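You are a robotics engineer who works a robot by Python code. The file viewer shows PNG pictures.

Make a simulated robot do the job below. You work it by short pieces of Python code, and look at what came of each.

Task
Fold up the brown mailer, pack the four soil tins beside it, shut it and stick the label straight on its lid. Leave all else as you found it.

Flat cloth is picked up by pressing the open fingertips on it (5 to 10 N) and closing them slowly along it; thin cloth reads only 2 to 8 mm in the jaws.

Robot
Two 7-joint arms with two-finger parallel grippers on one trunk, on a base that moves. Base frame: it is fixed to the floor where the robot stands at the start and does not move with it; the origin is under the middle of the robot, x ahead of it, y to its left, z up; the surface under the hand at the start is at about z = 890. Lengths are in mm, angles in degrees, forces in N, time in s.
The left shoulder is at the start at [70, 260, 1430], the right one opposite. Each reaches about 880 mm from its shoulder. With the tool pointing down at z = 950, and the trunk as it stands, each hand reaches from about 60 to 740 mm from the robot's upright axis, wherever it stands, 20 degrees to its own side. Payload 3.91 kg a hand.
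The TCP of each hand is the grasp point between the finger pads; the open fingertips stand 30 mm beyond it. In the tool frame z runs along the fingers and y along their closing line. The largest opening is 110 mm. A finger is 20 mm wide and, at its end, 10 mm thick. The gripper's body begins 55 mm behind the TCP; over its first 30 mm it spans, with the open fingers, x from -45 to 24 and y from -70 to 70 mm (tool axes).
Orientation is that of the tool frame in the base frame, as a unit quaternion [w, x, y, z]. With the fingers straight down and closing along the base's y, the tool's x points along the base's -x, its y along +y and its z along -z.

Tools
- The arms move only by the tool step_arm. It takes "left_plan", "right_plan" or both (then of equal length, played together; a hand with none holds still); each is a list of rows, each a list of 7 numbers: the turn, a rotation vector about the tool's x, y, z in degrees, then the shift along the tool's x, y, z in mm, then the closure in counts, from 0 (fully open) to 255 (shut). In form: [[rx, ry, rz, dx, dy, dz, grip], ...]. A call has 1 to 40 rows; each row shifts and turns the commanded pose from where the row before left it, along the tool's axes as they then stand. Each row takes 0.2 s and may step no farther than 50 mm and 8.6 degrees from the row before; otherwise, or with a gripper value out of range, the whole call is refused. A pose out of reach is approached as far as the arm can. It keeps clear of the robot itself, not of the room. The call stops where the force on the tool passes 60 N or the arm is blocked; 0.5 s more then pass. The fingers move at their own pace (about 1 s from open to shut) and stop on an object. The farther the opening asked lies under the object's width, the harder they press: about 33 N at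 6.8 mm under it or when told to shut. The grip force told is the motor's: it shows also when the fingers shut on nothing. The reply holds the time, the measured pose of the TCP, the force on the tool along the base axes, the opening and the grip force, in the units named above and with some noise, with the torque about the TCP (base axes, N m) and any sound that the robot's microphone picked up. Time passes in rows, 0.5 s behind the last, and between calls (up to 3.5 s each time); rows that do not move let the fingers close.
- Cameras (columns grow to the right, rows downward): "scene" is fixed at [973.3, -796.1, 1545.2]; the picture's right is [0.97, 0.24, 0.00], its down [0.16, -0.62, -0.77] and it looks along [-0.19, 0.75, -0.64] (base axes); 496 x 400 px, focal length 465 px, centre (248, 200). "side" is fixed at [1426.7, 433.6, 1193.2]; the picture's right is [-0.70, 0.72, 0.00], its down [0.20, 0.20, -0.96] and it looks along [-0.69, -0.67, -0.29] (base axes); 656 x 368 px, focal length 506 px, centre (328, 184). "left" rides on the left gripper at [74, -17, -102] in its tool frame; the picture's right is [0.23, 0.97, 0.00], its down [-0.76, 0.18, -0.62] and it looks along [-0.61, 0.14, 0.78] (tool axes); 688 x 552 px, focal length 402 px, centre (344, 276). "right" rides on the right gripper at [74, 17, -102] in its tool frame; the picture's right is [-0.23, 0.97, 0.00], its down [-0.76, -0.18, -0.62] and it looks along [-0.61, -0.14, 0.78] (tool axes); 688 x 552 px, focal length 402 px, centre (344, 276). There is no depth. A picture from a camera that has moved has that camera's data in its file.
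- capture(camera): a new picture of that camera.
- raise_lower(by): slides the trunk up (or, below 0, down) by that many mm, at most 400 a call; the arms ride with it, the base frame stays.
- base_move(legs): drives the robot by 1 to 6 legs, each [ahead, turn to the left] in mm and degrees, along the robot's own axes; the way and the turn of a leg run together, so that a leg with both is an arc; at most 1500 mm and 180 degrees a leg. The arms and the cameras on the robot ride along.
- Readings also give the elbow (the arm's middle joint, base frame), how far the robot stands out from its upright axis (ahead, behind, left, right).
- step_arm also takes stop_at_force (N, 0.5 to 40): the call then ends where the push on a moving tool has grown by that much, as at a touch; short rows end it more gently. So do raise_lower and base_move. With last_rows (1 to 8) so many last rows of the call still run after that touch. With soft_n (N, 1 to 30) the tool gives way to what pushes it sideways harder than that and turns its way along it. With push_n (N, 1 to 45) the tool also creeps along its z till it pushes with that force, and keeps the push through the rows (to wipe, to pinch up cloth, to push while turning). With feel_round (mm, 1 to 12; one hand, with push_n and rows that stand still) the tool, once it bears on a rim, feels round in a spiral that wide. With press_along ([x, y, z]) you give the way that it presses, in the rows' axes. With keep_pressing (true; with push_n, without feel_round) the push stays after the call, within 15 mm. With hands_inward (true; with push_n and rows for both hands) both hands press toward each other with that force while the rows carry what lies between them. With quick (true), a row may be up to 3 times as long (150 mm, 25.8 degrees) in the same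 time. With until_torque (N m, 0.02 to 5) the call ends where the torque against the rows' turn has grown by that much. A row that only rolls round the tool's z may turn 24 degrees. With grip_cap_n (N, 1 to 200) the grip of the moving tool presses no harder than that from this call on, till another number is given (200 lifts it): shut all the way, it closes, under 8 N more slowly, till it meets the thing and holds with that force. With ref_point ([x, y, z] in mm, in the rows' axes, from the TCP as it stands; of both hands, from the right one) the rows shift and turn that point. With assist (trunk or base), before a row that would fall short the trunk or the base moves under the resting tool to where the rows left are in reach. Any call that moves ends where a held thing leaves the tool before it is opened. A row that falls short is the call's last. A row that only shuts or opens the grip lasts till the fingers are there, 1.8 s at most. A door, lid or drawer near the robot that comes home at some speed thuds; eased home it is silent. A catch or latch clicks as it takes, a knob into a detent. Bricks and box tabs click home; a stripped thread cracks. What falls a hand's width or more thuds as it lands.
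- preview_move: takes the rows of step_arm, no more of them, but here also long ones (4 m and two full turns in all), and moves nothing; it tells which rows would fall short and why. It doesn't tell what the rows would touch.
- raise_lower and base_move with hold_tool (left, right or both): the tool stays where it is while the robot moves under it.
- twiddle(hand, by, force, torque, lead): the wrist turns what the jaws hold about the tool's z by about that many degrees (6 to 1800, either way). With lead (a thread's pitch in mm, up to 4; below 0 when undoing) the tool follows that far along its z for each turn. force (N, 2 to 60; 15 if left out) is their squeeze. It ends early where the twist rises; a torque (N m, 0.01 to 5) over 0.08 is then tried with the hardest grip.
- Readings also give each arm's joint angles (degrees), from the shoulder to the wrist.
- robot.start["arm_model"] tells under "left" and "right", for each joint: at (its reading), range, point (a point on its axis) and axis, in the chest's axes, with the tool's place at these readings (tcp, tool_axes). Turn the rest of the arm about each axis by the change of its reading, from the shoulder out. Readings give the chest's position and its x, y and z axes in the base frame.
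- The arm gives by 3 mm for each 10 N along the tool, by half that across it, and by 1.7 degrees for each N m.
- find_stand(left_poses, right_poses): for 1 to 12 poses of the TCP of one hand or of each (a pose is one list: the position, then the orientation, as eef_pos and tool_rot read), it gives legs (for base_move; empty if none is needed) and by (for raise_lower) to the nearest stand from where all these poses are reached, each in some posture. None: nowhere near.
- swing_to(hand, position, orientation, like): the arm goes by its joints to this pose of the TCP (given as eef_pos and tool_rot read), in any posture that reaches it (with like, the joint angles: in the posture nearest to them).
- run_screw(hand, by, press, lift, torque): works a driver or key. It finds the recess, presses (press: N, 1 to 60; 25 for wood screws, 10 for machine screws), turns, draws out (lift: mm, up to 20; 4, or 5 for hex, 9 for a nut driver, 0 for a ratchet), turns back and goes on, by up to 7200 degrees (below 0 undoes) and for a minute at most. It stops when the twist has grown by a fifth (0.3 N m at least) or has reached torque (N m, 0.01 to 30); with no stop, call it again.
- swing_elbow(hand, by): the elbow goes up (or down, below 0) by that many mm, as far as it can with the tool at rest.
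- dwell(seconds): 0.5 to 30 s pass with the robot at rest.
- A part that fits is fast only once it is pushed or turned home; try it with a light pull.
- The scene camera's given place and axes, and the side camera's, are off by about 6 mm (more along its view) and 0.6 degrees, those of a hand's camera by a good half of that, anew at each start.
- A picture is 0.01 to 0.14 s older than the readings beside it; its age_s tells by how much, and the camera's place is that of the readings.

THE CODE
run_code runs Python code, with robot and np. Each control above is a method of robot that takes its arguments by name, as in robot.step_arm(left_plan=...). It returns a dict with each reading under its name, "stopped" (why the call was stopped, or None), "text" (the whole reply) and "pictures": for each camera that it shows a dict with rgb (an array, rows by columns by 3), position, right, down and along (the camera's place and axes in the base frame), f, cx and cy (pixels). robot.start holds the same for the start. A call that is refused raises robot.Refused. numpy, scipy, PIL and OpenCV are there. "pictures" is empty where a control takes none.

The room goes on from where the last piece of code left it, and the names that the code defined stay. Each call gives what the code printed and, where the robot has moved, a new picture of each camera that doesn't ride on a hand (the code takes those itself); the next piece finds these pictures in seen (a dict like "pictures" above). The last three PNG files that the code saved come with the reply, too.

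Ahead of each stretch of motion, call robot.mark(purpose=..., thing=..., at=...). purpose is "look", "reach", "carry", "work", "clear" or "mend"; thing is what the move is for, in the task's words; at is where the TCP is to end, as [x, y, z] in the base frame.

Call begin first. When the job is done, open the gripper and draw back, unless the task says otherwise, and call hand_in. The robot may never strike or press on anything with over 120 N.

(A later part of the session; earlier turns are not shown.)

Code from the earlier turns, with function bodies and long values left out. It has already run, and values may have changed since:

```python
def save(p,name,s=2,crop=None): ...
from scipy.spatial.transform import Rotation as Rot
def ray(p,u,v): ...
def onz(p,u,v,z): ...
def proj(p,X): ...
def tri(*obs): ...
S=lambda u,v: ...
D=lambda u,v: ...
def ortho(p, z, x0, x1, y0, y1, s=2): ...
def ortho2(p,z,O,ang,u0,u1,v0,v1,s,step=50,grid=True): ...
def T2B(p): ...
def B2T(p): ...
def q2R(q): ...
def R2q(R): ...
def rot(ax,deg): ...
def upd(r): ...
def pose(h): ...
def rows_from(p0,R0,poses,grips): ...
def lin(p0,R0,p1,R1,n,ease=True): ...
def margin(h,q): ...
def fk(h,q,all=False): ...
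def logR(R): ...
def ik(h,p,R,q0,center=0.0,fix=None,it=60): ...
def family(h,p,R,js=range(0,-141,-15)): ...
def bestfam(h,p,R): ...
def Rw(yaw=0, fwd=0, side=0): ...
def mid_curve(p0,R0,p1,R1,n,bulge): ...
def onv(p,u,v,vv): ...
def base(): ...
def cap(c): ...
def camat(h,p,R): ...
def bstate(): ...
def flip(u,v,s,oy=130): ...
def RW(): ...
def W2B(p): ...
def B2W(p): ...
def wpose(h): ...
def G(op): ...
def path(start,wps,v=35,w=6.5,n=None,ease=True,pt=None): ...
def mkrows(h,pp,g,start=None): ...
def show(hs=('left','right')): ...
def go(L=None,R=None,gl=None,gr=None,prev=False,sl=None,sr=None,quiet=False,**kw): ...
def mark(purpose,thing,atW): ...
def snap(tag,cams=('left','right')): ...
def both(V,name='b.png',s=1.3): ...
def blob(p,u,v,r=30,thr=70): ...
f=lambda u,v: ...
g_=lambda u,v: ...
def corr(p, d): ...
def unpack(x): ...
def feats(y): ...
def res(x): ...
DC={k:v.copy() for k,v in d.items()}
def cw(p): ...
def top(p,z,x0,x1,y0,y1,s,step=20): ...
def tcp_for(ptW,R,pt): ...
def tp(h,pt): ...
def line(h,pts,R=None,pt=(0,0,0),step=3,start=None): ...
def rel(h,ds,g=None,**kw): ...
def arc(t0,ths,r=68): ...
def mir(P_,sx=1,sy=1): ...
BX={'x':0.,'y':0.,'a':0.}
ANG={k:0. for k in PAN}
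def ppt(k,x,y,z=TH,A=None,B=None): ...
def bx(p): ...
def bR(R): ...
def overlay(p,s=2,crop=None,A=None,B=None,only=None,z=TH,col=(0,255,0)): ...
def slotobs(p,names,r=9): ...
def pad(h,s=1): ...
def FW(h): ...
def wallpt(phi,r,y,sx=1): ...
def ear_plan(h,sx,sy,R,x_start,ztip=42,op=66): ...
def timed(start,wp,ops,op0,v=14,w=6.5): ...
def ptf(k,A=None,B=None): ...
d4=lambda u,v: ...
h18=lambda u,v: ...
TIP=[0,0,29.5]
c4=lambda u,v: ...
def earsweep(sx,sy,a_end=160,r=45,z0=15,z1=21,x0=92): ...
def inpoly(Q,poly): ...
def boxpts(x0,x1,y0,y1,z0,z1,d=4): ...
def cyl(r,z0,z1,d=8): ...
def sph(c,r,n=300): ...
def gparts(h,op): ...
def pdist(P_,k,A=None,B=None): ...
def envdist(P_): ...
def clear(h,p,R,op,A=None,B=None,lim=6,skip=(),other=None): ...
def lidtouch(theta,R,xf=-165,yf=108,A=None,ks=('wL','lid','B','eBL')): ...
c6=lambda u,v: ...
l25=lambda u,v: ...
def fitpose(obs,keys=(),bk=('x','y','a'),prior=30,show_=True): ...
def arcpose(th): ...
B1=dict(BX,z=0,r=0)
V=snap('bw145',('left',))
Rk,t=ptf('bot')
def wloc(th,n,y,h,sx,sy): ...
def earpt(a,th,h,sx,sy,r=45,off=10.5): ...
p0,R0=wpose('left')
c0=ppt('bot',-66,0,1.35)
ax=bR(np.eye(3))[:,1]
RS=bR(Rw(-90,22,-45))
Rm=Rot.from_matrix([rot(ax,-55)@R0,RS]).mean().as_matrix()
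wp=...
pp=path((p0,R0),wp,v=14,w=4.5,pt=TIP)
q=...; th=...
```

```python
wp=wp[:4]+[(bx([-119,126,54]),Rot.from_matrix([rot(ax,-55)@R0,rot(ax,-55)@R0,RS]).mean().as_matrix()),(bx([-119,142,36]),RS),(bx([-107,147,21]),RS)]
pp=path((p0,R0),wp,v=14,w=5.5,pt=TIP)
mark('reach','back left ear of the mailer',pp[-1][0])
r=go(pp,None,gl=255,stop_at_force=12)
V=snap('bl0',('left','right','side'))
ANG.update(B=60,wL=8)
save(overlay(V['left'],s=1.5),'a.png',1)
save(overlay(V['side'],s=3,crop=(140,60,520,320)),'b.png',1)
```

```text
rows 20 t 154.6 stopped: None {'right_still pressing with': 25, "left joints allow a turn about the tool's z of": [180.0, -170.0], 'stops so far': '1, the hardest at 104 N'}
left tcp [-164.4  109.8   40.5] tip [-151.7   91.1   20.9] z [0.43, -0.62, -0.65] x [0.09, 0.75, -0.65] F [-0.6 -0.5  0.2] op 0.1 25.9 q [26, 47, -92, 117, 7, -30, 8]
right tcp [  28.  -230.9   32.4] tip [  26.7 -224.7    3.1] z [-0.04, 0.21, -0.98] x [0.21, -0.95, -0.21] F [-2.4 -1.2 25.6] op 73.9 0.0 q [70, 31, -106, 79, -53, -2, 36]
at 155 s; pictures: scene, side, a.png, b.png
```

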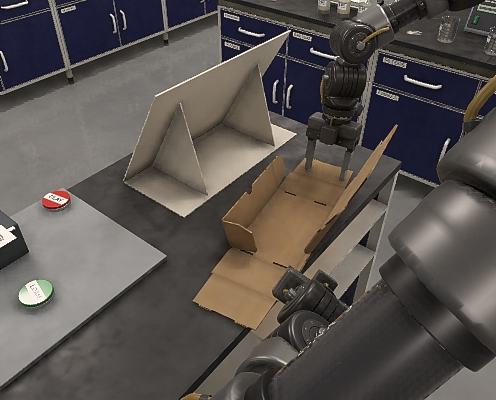

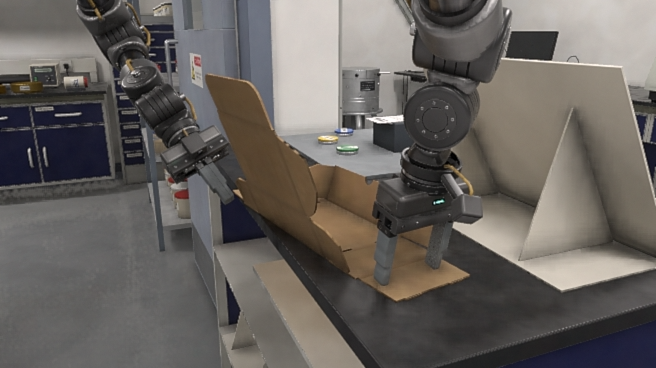

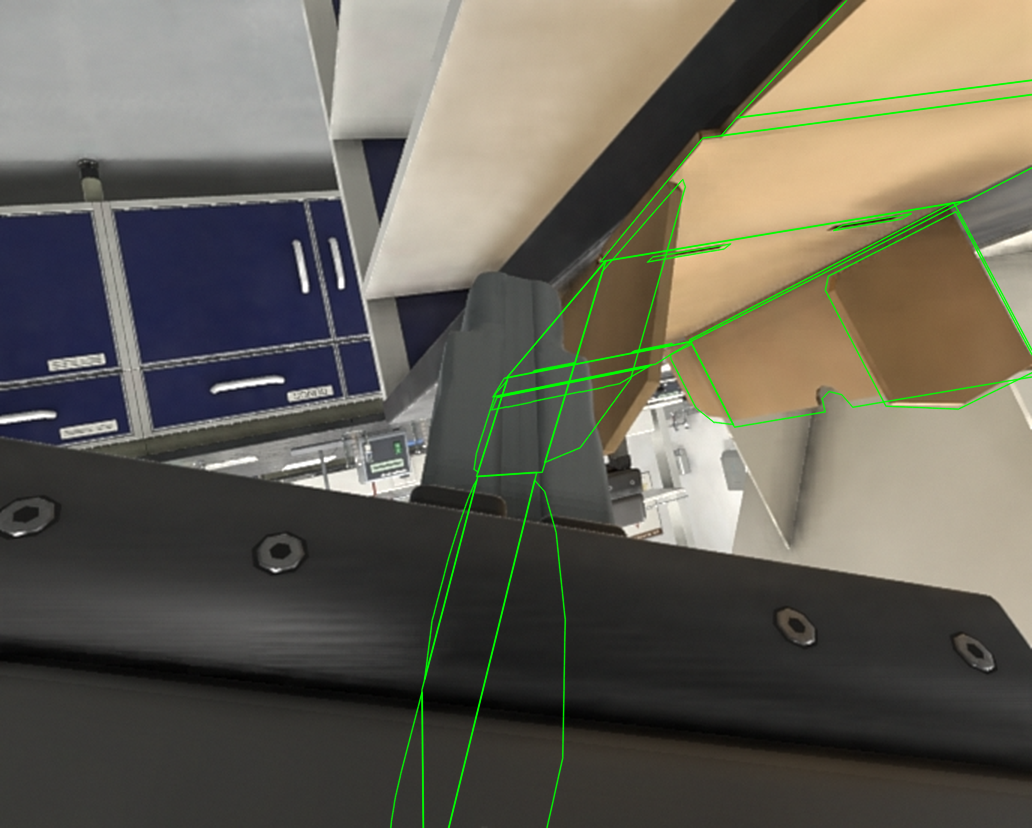

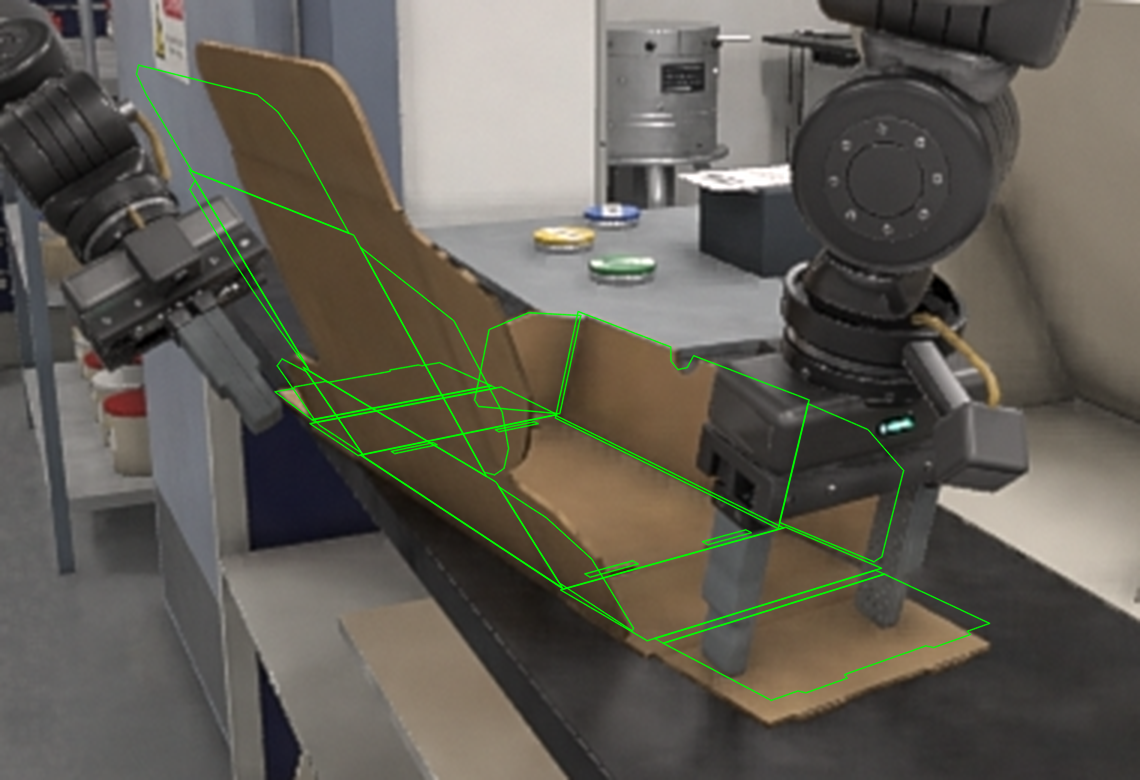

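```python
ANG.update(B=67,wL=8,F=74,eFL=87)
def sweep2(h,sx,sy,th0,a_end=160,side0=45,side1=42,fwd0=22,fwd1=-12,hh=17,start=None,v=8):
    yaw=-90 if h=='left' else 90
    wps=[];inf=[]
    for a in (0,20,40,60,80,100,120,140,a_end):
        th=np.interp(a,[0,60,90,140],[th0+6,th0+8,th0+2,th0-7])
        fw=-sx*np.interp(a,[0,40,100],[fwd0,fwd0*0.6,fwd1]);sd=-sy*np.interp(a,[0,100],[side0,side1])
        off=np.interp(a,[0,50,90,130,180],[10.5,11,8,10,10.5])
        wps.append((earpt(a,th,hh,sx,sy,off=off),bR(Rw(yaw,fw,sd))));inf.append((a,th))
    return path(start or wpose(h),wps,v=v,w=5,pt=TIP),wps,inf
def tobox(p): return bR(np.eye(3)).T@(np.asarray(p)-[BX['x'],BX['y'],0])
pp,wps,inf=sweep2('left',-1,1,67)
for (q,R),(a,th) in zip(wps,inf):
    print(a,round(th),tobox(q).round(0),clear('left',q-R@TIP,R,0,dict(ANG,B=th,eBL=a)),clear('left',q-R@TIP,R,0,dict(ANG,B=th+10,eBL=a),skip=('eBL',)))
go(pp,None,gl=255,prev=True)
```

```text
0 73 [-81. 150.  15.] [('f+', 'eBL', -1.3)] []
20 74 [-66. 150.  19.] [('f+', 'eBL', -1.3)] []
40 74 [-51. 146.  23.] [('f+', 'eBL', -0.9), ('f-', 'eBL', 4.9)] []
60 75 [-38. 136.  27.] [('f+', 'eBL', -0.8), ('f-', 'eBL', 2.3)] []
80 71 [-31. 121.  31.] [('f+', 'eBL', -1.3), ('f-', 'eBL', 0.1)] []
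100 67 [-30. 105.  35.] [('f+', 'eBL', 0.8), ('f-', 'eBL', -0.5)] []
120 64 [-34.  90.  36.] [('f+', 'eBL', 4.0), ('f-', 'eBL', 0.5)] []
140 60 [-43.  77.  34.] [('f-', 'eBL', 2.3)] [('body', 'wL', 2.0)]
160 60 [-53.  66.  29.] [('f-', 'eBL', 1.1), ('body', 'wL', 5.8)] [('body', 'wL', -1.3)]
PREVIEW 24 every row is in reach
at 155 s; pictures: scene, side
```

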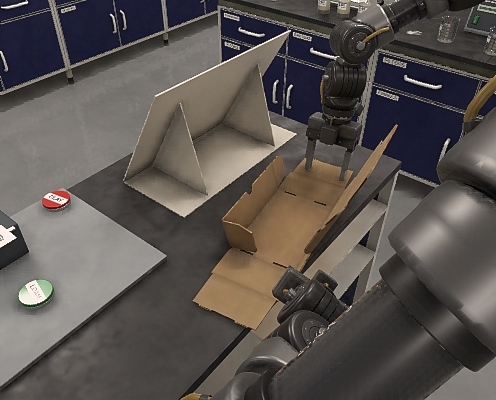

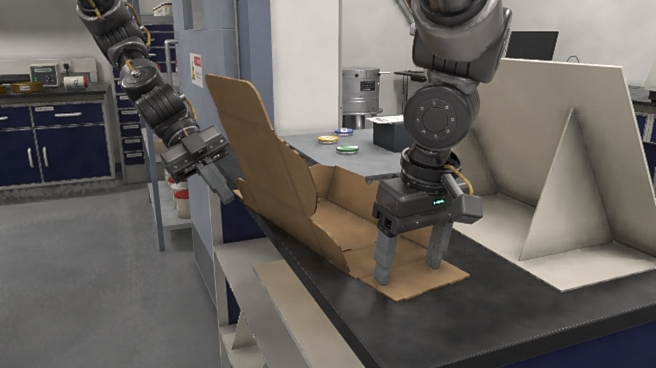

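```python
pp,wps,inf=sweep2('left',-1,1,67,a_end=163,fwd1=-21,side1=46,hh=16)
bad=0
for (q,R),(a,th) in zip(wps,inf):
    c1=clear('left',q-R@TIP,R,0,dict(ANG,B=th+8,eBL=a),skip=('eBL',));print(a,round(th),tobox(q).round(0),c1);bad+=any(c[-1]<2 for c in c1)
r=robot.preview_move(left_plan=mkrows('left',pp,255));print(r['text'])
if not bad and 'every row' in r['text']:
    mark('work','back left ear of the mailer',pp[-1][0])
    r=go(pp,None,gl=255,stop_at_force=7)
    V=snap('bl1',('left',))
    save(overlay(V['left'],s=1.5,A=dict(ANG,B=60,eBL=160)),'a.png',1)
```

```text
0 73 [-81. 150.  14.] []
20 74 [-65. 150.  18.] []
40 74 [-51. 146.  22.] []
60 75 [-37. 136.  26.] []
80 71 [-31. 121.  30.] []
100 67 [-30. 105.  34.] []
120 64 [-34.  90.  35.] []
140 60 [-42.  77.  34.] []
163 60 [-54.  64.  27.] [('body', 'eFL', 5.9), ('body', 'wL', 1.6)]
every row is in reach
at 155 s; pictures: scene, side
```

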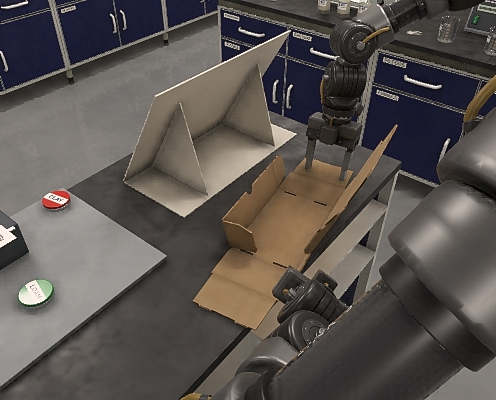

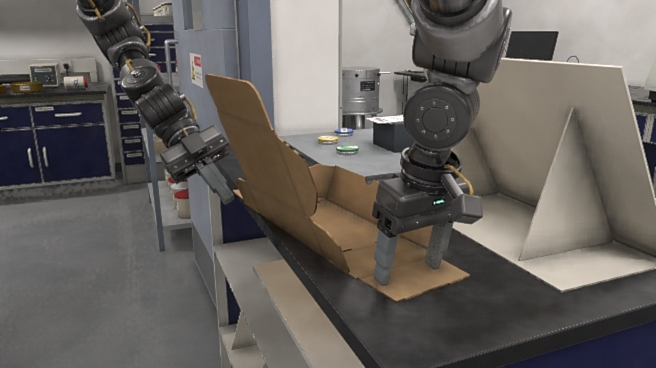

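```python
pp,wps,inf=sweep2('left',-1,1,67,a_end=162,fwd1=-20,side1=47,hh=16)
mark('work','back left ear of the mailer',pp[-1][0])
r=go(pp,None,gl=255,stop_at_force=7)
V=snap('bl1',('left',))
save(overlay(V['left'],s=1.5,A=dict(ANG,B=60,eBL=160)),'a.png',1)
```

```text
rows 25 t 161.9 stopped: None {'right_still pressing with': 25, "left joints allow a turn about the tool's z of": [260.0, -120.0], 'stops so far': '1, the hardest at 104 N'}
left tcp [-82.3  53.1  47.7] tip [-84.   30.2  28.4] z [-0.06, -0.76, -0.64] x [-0.4, 0.61, -0.69] F [0.9 1.3 1.3] op 0.1 25.7 q [47, 33, -86, 92, -35, 4, 61]
right tcp [  28.  -230.9   32.4] tip [  26.7 -224.7    3.1] z [-0.04, 0.21, -0.98] x [0.21, -0.95, -0.21] F [-1.9 -1.6 24.7] op 73.9 0.1 q [70, 31, -106, 79, -53, -2, 36]
at 162 s; pictures: scene, side, a.png
```

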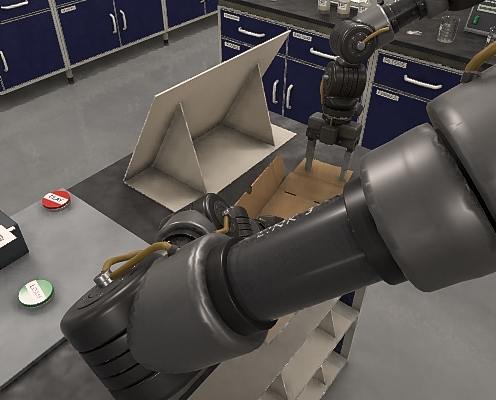

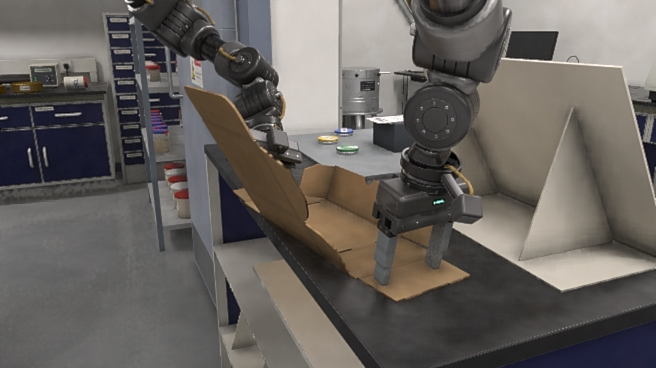

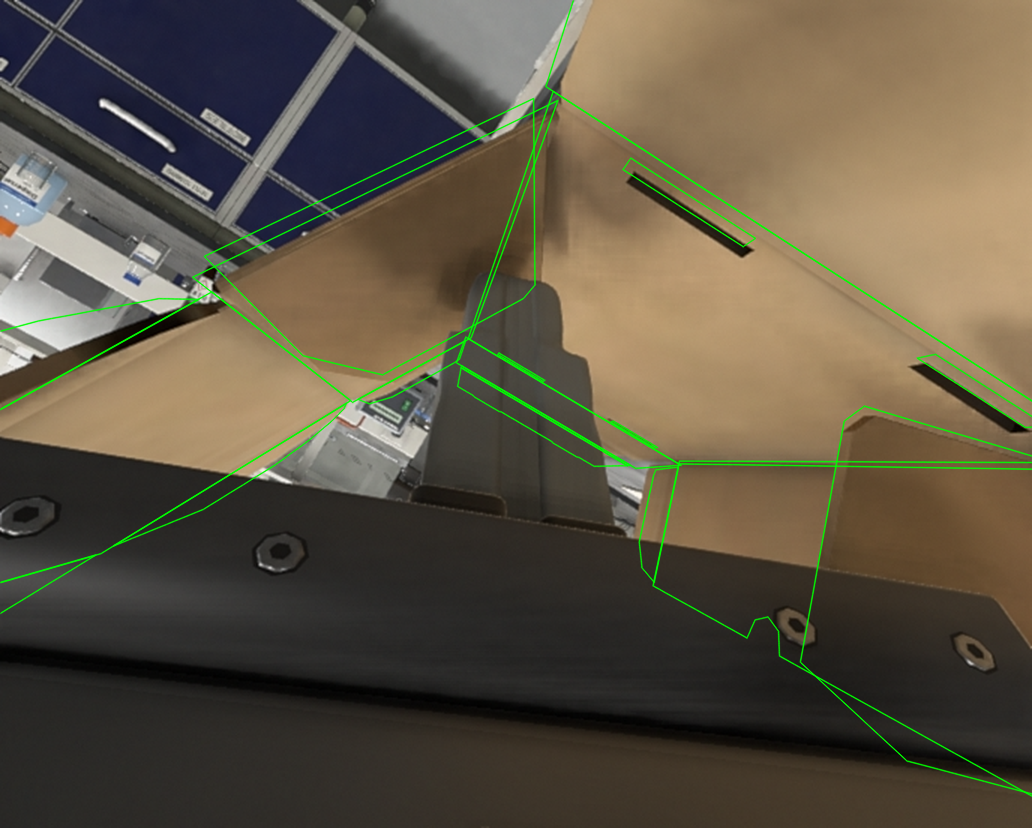

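```python
o=slotobs(V['left'],['slotFL','slotBL'],r=25) if False else None
RL=bR(Rw(-90,0,-8))
p0,R0=wpose('left')
wp=[(bx([-34,56,29]),bR(Rw(-90,-15,-35))),(bx([-10,42,24]),bR(Rw(-90,-5,-17))),(bx([0,36,14]),RL),(bx([0,35,6]),RL)]
pp=path((p0,R0),wp,v=12,w=5.5,pt=TIP)
n=len(pp);ops=np.interp(np.arange(1,n+1)/n,[0,0.35,0.85,1],[0,0,74,74])
for (p,R),op in zip(pp,ops):
    # ear angle that the fingers allow
    e=next((e for e in range(86,165,4) if not [c for c in clear('left',p,R,op,dict(ANG,B=63,eBL=e),lim=1) if c[1]=='eBL']),None)
    print(tobox(p+R@TIP).round(0),round(op),e,clear('left',p,R,op,dict(ANG,B=67,eBL=e or 160),skip=('eBL',),other=('right',*wpose('right'),74)))
go(pp,None,gl=[G(o) for o in ops],prev=True)
```

```text
[-49.  65.  29.] 0 158 [('body', 'wL', 5.3)]
[-43.  61.  29.] 0 154 []
[-36.  57.  29.] 0 86 []
[-30.  54.  29.] 2 86 []
[-24.  50.  28.] 15 86 []
[-18.  47.  27.] 29 86 []
[-12.  43.  25.] 42 86 []
[-7. 40. 22.] 56 86 []
[-2. 37. 18.] 69 86 []
[ 0. 36. 13.] 74 86 []
[-0. 35.  6.] 74 86 [('f+', 'bot', 2.0), ('f-', 'bot', 2.0)]
PREVIEW 11 every row is in reach
at 162 s; pictures: scene, side
```

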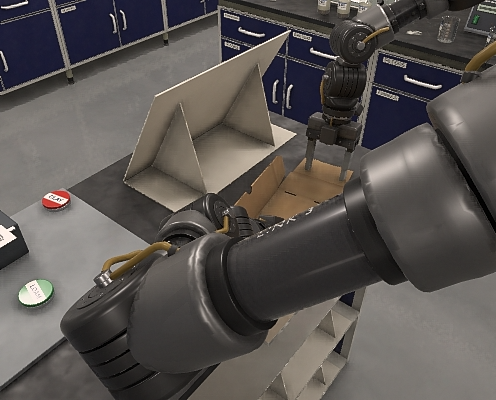

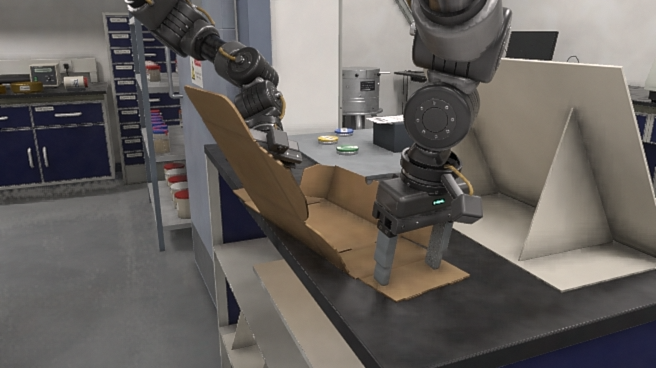

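```python
wp=[(bx([-36,54,29]),bR(Rw(-90,-15,-35))),(bx([-12,36,24]),bR(Rw(-90,-5,-17))),(bx([0,27,14]),RL),(bx([0,25,6]),RL)]
pp=path((p0,R0),wp,v=12,w=5.5,pt=TIP)
n=len(pp);ops=np.interp(np.arange(1,n+1)/n,[0,0.4,0.9,1],[0,0,74,74]);e=162
for (p,R),op in zip(pp,ops):
    while e>86 and not [c for c in clear('left',p,R,op,dict(ANG,B=63,eBL=e-3),lim=0.5) if c[1]=='eBL']: e-=3
    print(tobox(p+R@TIP).round(0),round(op),e,clear('left',p,R,op,dict(ANG,B=67,eBL=e),skip=('eBL',)))
```

```text
[-50.  64.  29.] 0 159 [('body', 'wL', 4.6)]
[-44.  60.  29.] 0 153 []
[-38.  56.  29.] 0 150 [('body', 'eFL', 5.5)]
[-32.  51.  29.] 0 150 [('body', 'eFL', 5.5)]
[-26.  46.  28.] 8 147 []
[-20.  42.  27.] 22 141 []
[-14.  38.  25.] 35 141 []
[-8. 33. 22.] 48 84 []
[-2. 29. 18.] 62 84 []
[ 0. 27. 13.] 74 84 []
[-0. 25.  6.] 74 84 [('f+', 'bot', 2.0), ('f-', 'bot', 2.0)]
at 162 s; pictures: none, as the robot has not moved
```

```python
mark('work','hold the mailer down',pp[-1][0])
r=go(pp,None,gl=[G(o) for o in ops],stop_at_force=8,quiet=True)
if not r['stopped']:
    r=rel('left',[[0,0,0]]*4,push_n=22,along=[0,0,-1],keep_pressing=True)
V=snap('hold_l',('left','right','scene'))
ANG.update(eBL=86,B=65)
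save(overlay(V['left'],s=1.5),'a.png',1)
save(overlay(V['scene'],s=4,crop=(170,100,420,350)),'b.png',1)
```

```text
rows 11 t 165.9 stopped: None {'right_still pressing with': 25, "left joints allow a turn about the tool's z of": [280.0, -110.0], 'stops so far': '1, the hardest at 104 N'}
rows 4 t 166.8 stopped: None {'left_mean force': [1.21, -2.29, 15.71], 'left_still pressing with': 22, 'right_mean force': [-0.06, 1.71, 23.87], 'right_still pressing with': 25, "left joints allow a turn about the tool's z of": [270.0, -120.0], 'stops so far': '1, the hardest at 104 N'}
left tcp [-20.3   5.7  33.6] tip [-19.4   1.6   3.9] z [0.03, -0.14, -0.99] x [-0.24, 0.96, -0.14] F [-2.   1.8 22.8] op 73.6 0.0 q [64, 4, -100, 74, -64, -20, 78]
right tcp [  27.9 -230.8   32.4] tip [  26.7 -224.7    3.1] z [-0.04, 0.2, -0.98] x [0.21, -0.95, -0.21] F [ 2.4 -1.5 25.4] op 73.9 0.1 q [70, 31, -107, 78, -53, -2, 35]
at 167 s; pictures: scene, side, a.png, b.png
```

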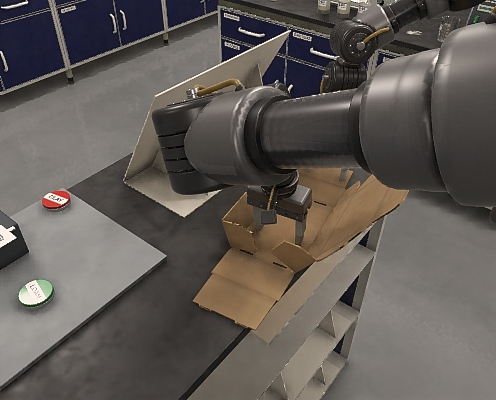

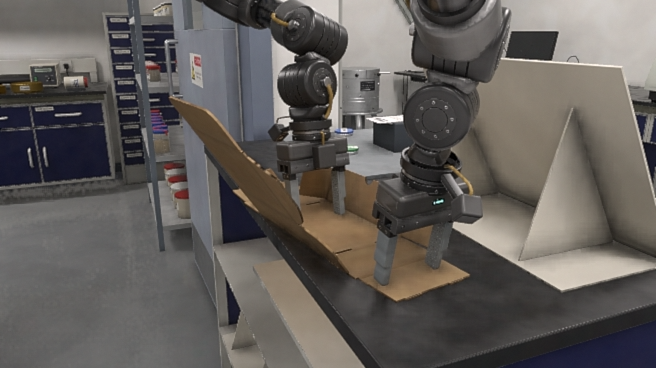

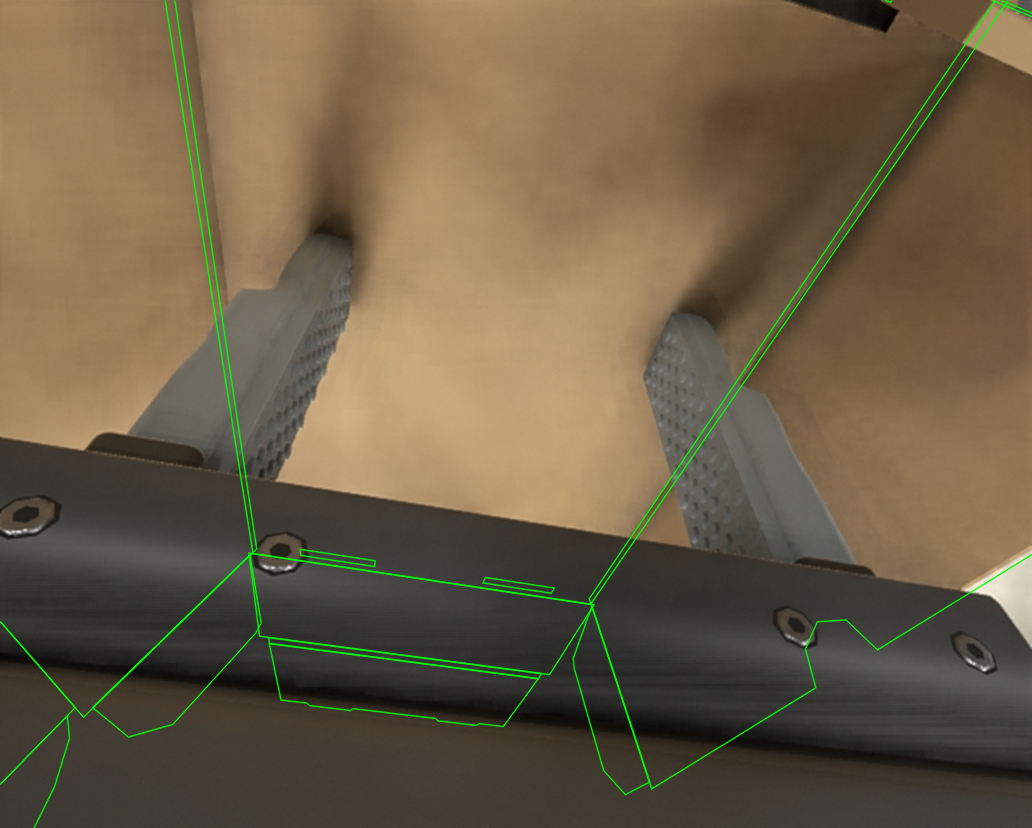

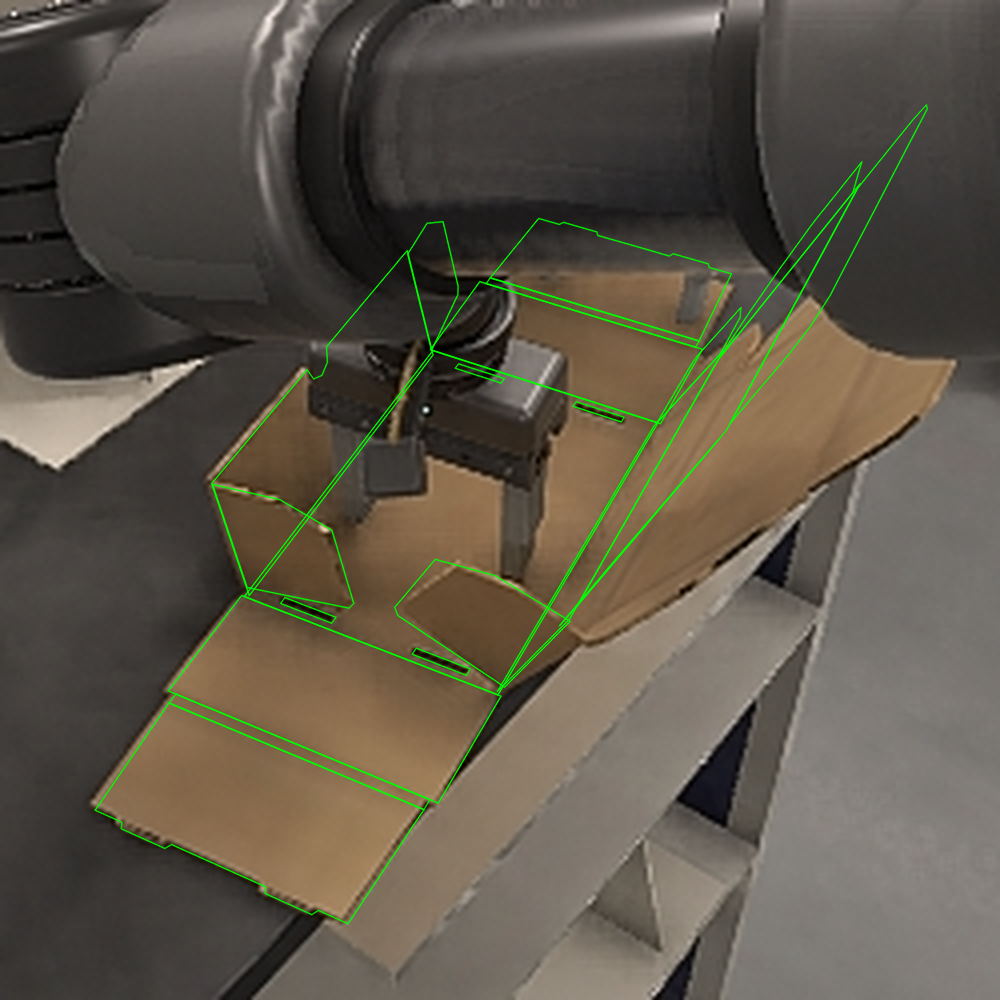

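```python
V.update(snap('hold_l',('side',)))
ANG.update(B=50,eBL=82,lid=2,wL=8,F=73)
save(overlay(V['scene'],s=4,crop=(170,100,420,350)),'a.png',1)
save(overlay(V['side'],s=3,crop=(140,60,520,320)),'b.png',1)
save(V['side'],'c.png',6,crop=(330,150,490,310))
print(DC)
```

```text
{'left': array([ 2.8,  2.2,  8.5,  0.5, -0.4, -0.1]), 'right': array([ 1.5, -5. ,  4.2,  0.3, -0.2,  0.1]), 'scene': array([ 1.1,  1.7,  8.4, -0.4,  0. , -0.3]), 'side': array([-2.6,  0.5,  5. , -0.3,  0.1,  0.2])}
at 167 s; pictures: a.png, b.png, c.png
```

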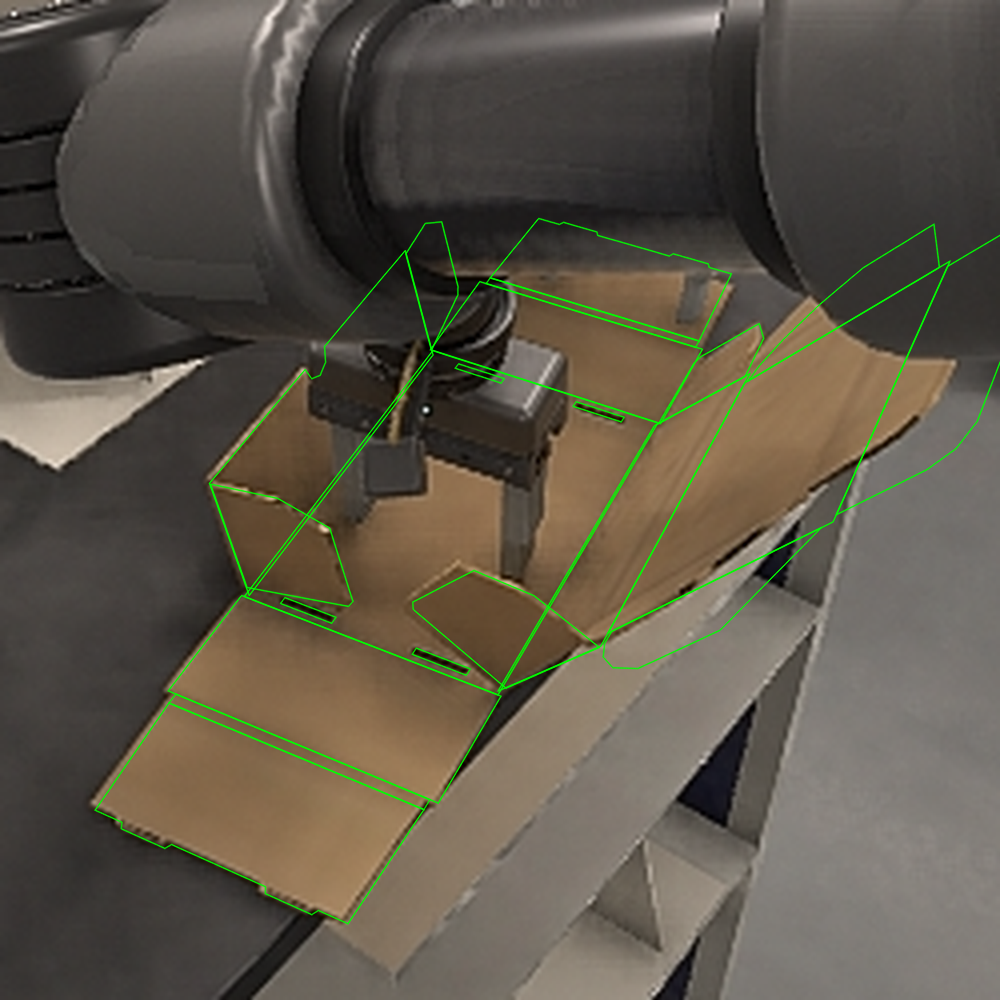

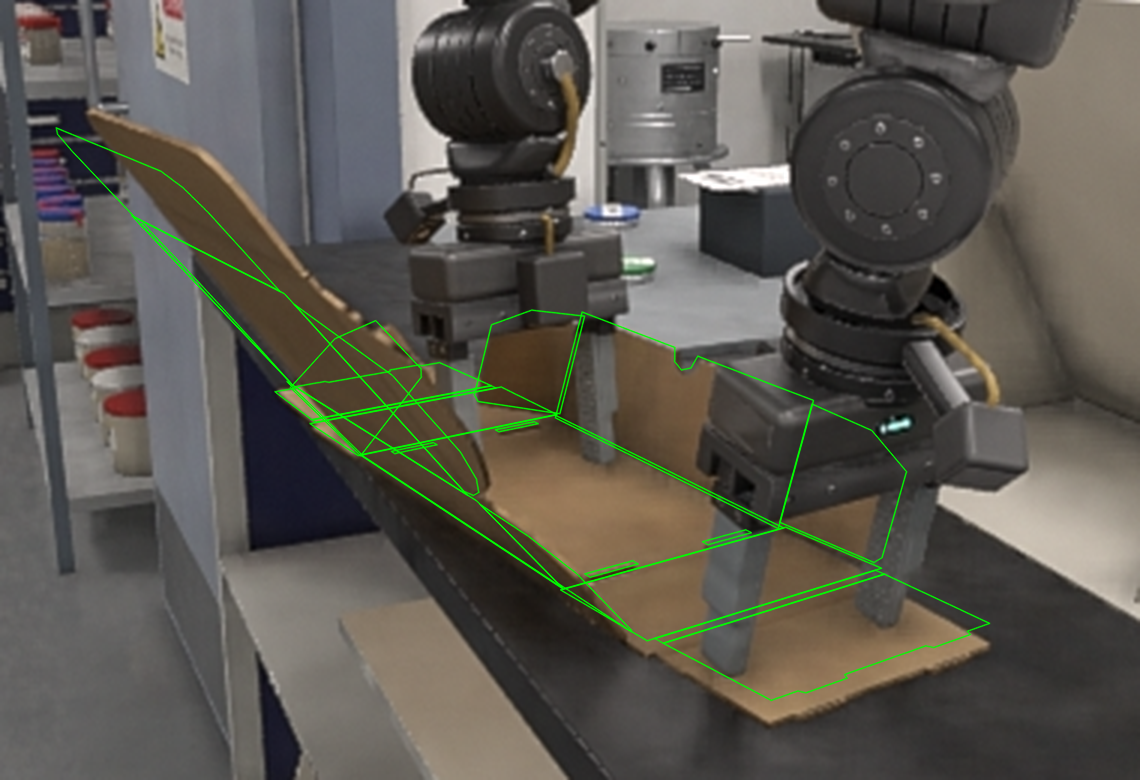

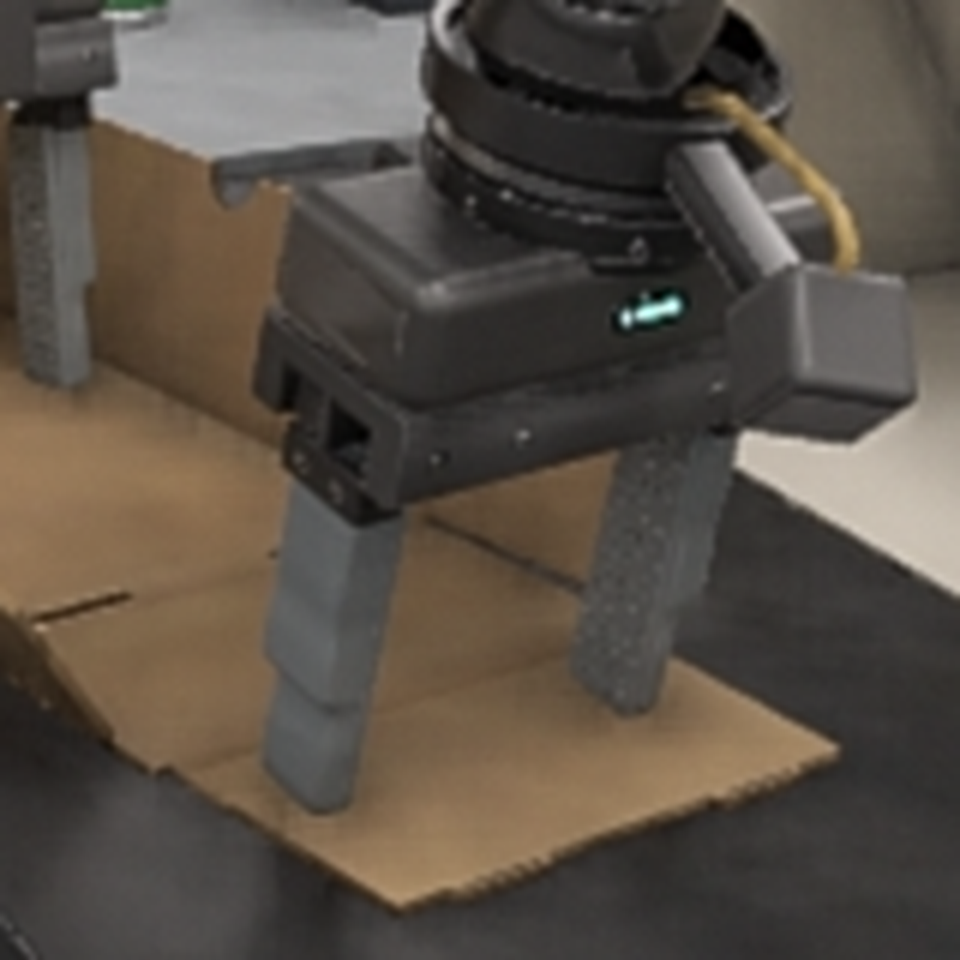

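```python
ANG.update(B=53,eBL=84,lid=3,wL=22,F=73,eFR=-10,oR=0)
def allpts(h,p,R,op): return np.vstack(list(gparts(h,op).values()))@R.T+p
def fpts(h,p,R,op): g=gparts(h,op);return np.vstack([g['f+'],g['f-']])@R.T+p
res=[]
for yaw in (90,70,50):
  for fw in (0,8,15,22):
    for sd in (0,12,25,38):
      for z in (22,32,42):
        R=bR(Rw(yaw,fw,sd))
        for x in range(86,130,2):
            p=bx([x,-150,z])-R@TIP
            if pdist(fpts('right',p,R,0),'eFR').min()>3: break
        res.append((yaw,fw,sd,z,x,round(envdist(allpts('right',p,R,0))['stand'])))
for r_ in res:
    if r_[-1]>=10: print(r_,end=' ')
```

```text
(90, 8, 0, 42, 108, 16) (90, 8, 12, 42, 108, 10) (90, 15, 0, 22, 122, 11) (90, 15, 0, 32, 120, 14) (90, 15, 0, 42, 110, 26) (90, 15, 12, 42, 110, 20) (90, 15, 25, 42, 110, 12) (90, 22, 0, 22, 128, 17) (90, 22, 0, 32, 124, 23) (90, 22, 0, 42, 120, 28) (90, 22, 12, 22, 128, 11) (90, 22, 12, 32, 124, 16) (90, 22, 12, 42, 112, 30) (90, 22, 25, 42, 112, 21) (90, 22, 38, 42, 110, 13) (70, 8, 0, 42, 110, 14) (70, 8, 12, 42, 108, 12) (70, 15, 0, 22, 124, 10) (70, 15, 0, 32, 122, 13) (70, 15, 0, 42, 110, 26) (70, 15, 12, 32, 120, 11) (70, 15, 12, 42, 110, 22) (70, 15, 25, 42, 110, 17) (70, 22, 0, 22, 128, 18) (70, 22, 0, 32, 124, 24) (70, 22, 0, 42, 118, 31) (70, 22, 12, 22, 126, 16) (70, 22, 12, 32, 124, 20) (70, 22, 12, 42, 112, 33) (70, 22, 25, 32, 122, 12) (70, 22, 25, 42, 112, 24) (70, 22, 38, 42, 110, 14) (50, 8, 0, 42, 110, 13) (50, 15, 0, 32, 124, 10) (50, 15, 0, 42, 112, 23) (50, 15, 12, 42, 112, 18) (50, 15, 25, 42, 112, 10) (50, 22, 0, 22, 128, 17) (50, 22, 0, 32, 128, 18) (50, 22, 0, 42, 120, 28) (50, 22, 12, 22, 128, 11) (50, 22, 12, 32, 126, 14) (50, 22, 12, 42, 114, 27) (50, 22, 25, 42, 114, 19) (50, 22, 38, 42, 112, 11)
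at 167 s; pictures: none, as the robot has not moved
```

```python
p0,R0=wpose('right');sr=(p0+[0,0,-9],R0)
RF=bR(Rw(90,18,12))
wp=[(bx([2,-211,20]),R0),(bx([45,-185,62]),bR(Rw(90,9,12))),(bx([92,-158,76]),bR(Rw(90,16,12))),(bx([111,-151,62]),RF),(bx([113,-150,43]),RF)]
pp=path(sr,wp,v=18,w=5,pt=TIP)
n=len(pp);ops=np.interp(np.arange(1,n+1),[0,2,7,n],[74,74,0,0])
for (p,R),op in zip(pp,ops):
    print(tobox(p+R@TIP).round(0),round(op),clear('right',p,R,op,other=('left',*wpose('left'),74)),round(envdist(allpts('right',p,R,op))['stand']))
r=robot.preview_move(right_plan=mkrows('right',pp,0,sr));print(r['text'])
```

```text
[  -3. -209.    5.] 74 [('f+', 'iR', 0.0), ('f-', 'iR', 0.4)] 92
[   0. -211.   17.] 74 [] 89
[   6. -211.   28.] 59 [] 87
[  16. -206.   40.] 44 [] 84
[  28. -197.   51.] 30 [] 79
[  41. -187.   60.] 15 [] 72
[  55. -179.   66.] 0 [] 65
[  70. -170.   72.] 0 [] 56
[  85. -162.   75.] 0 [] 47
[  98. -156.   74.] 0 [] 38
[ 110. -151.   65.] 0 [] 28
[ 112. -150.   54.] 0 [] 24
[ 113. -150.   43.] 0 [('f+', 'eFR', 5.4)] 22
every row is in reach
at 167 s; pictures: scene, side
```

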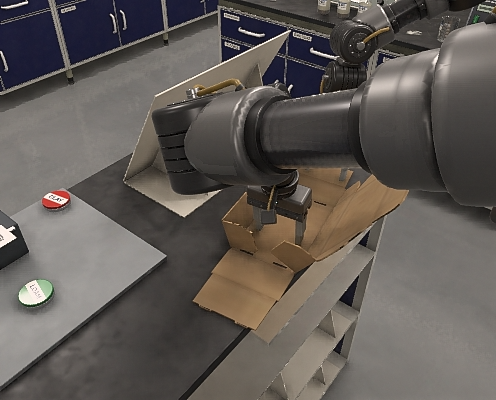

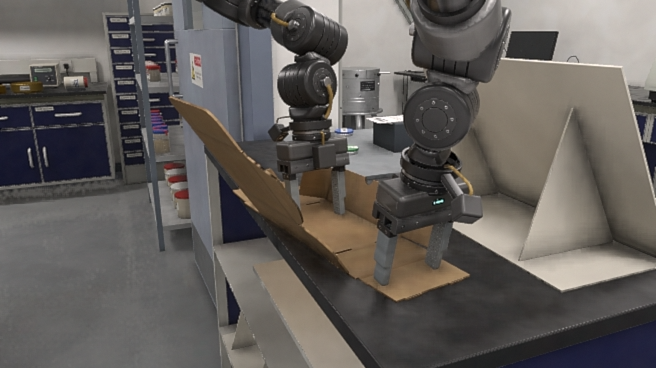

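```python
mark('reach','far right ear of the mailer',pp[-1][0])
r=go(None,pp[:10],gr=[G(o) for o in ops[:10]],sr=sr)
V=snap('fr0',('right','side'))
save(overlay(V['right'],s=1.5),'a.png',1)
```

```text
rows 10 t 170.0 stopped: None {'left_still pressing with': 22, "right joints allow a turn about the tool's z of": [170.0, -230.0], 'stops so far': '1, the hardest at 104 N'}
left tcp [-20.1   5.6  33.6] tip [-19.3   1.6   3.9] z [0.03, -0.13, -0.99] x [-0.24, 0.96, -0.14] F [-5.4  2.9 21.3] op 73.6 0.1 q [64, 4, -100, 75, -64, -20, 78]
right tcp [ 109.4 -161.   100.8] tip [ 115.9 -152.9   72.7] z [0.22, 0.27, -0.94] x [0.29, -0.94, -0.2] F [-0.  -0.1 -0.7] op 0.0 25.4 q [75, 27, -103, 81, -48, -11, 36]
at 170 s; pictures: scene, side, a.png
```

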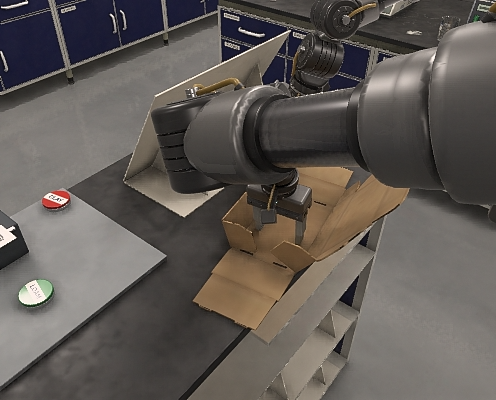

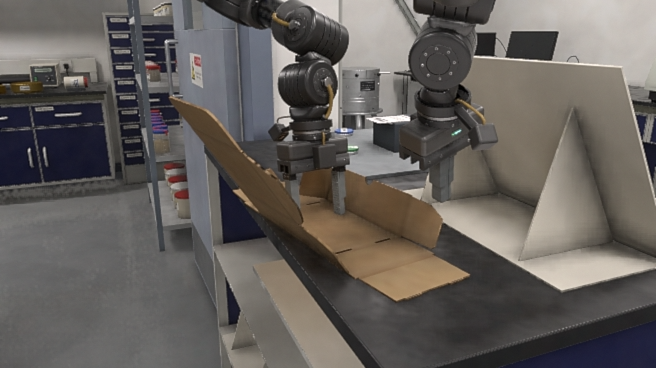

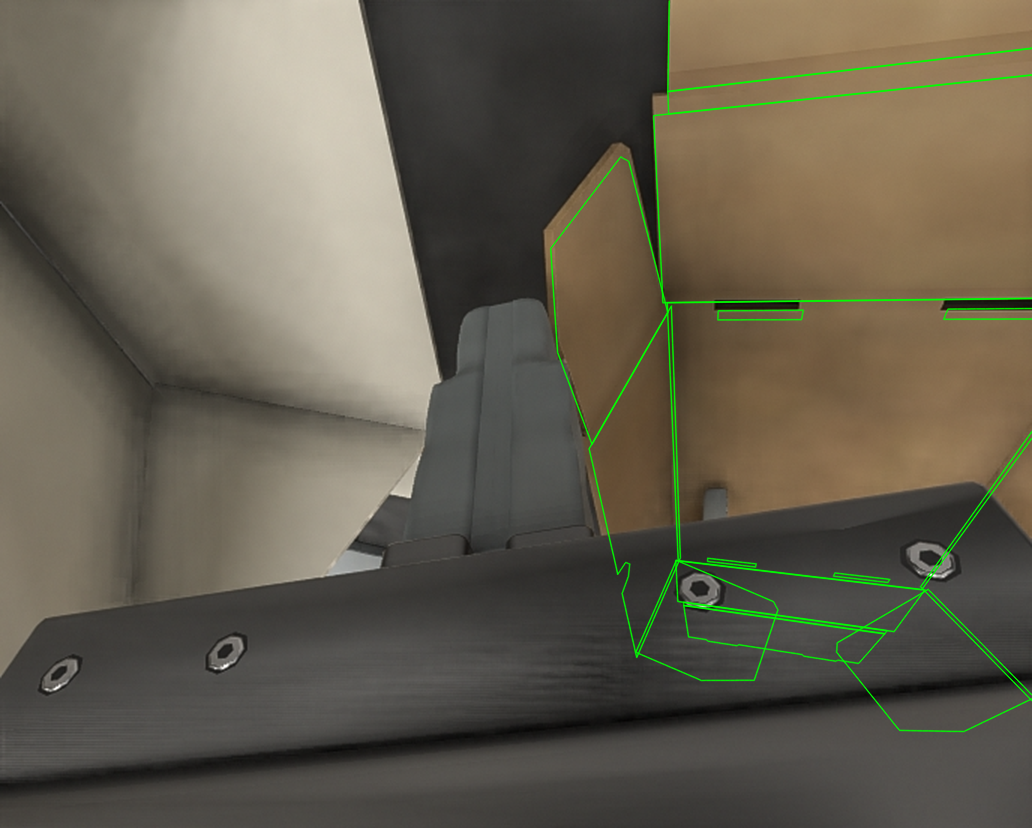

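```python
V.update(snap('fr0',('scene',)))
pr=V['right'];q=lambda u,v:np.array([u/1.5,v/1.5])
obs=slotobs(pr,['slotFR'],r=35) if False else []
obs+=[(pr,'bot',(34.8,-101.2),q(757,305)),(pr,'oR',(67.5,-175.5),q(653,95)),(pr,'eFR',(116,-166.5,1.35),q(546,231)),(pr,'eFR',(73,-166.5,1.35),q(621,144)),(pr,'bot',(-21,-101.2),q(942,305))]
ps=V['side']
save(ps,'b.png',6,crop=(320,170,490,310))
save(overlay(V['scene'],s=4,crop=(170,100,420,350)),'c.png',1)
B_=dict(BX);fitpose(obs,keys=('F','eFR'),bk=('x','y','a'),prior=8)
save(overlay(pr,s=1.5),'a.png',1)
```

```text
pose {'x': -12.0, 'y': -25.5, 'a': 12.4, 'F': 72.3, 'eFR': -8.0}
res [0.5 0.8 0.2 1.3 0.9]
at 170 s; pictures: b.png, c.png, a.png
```

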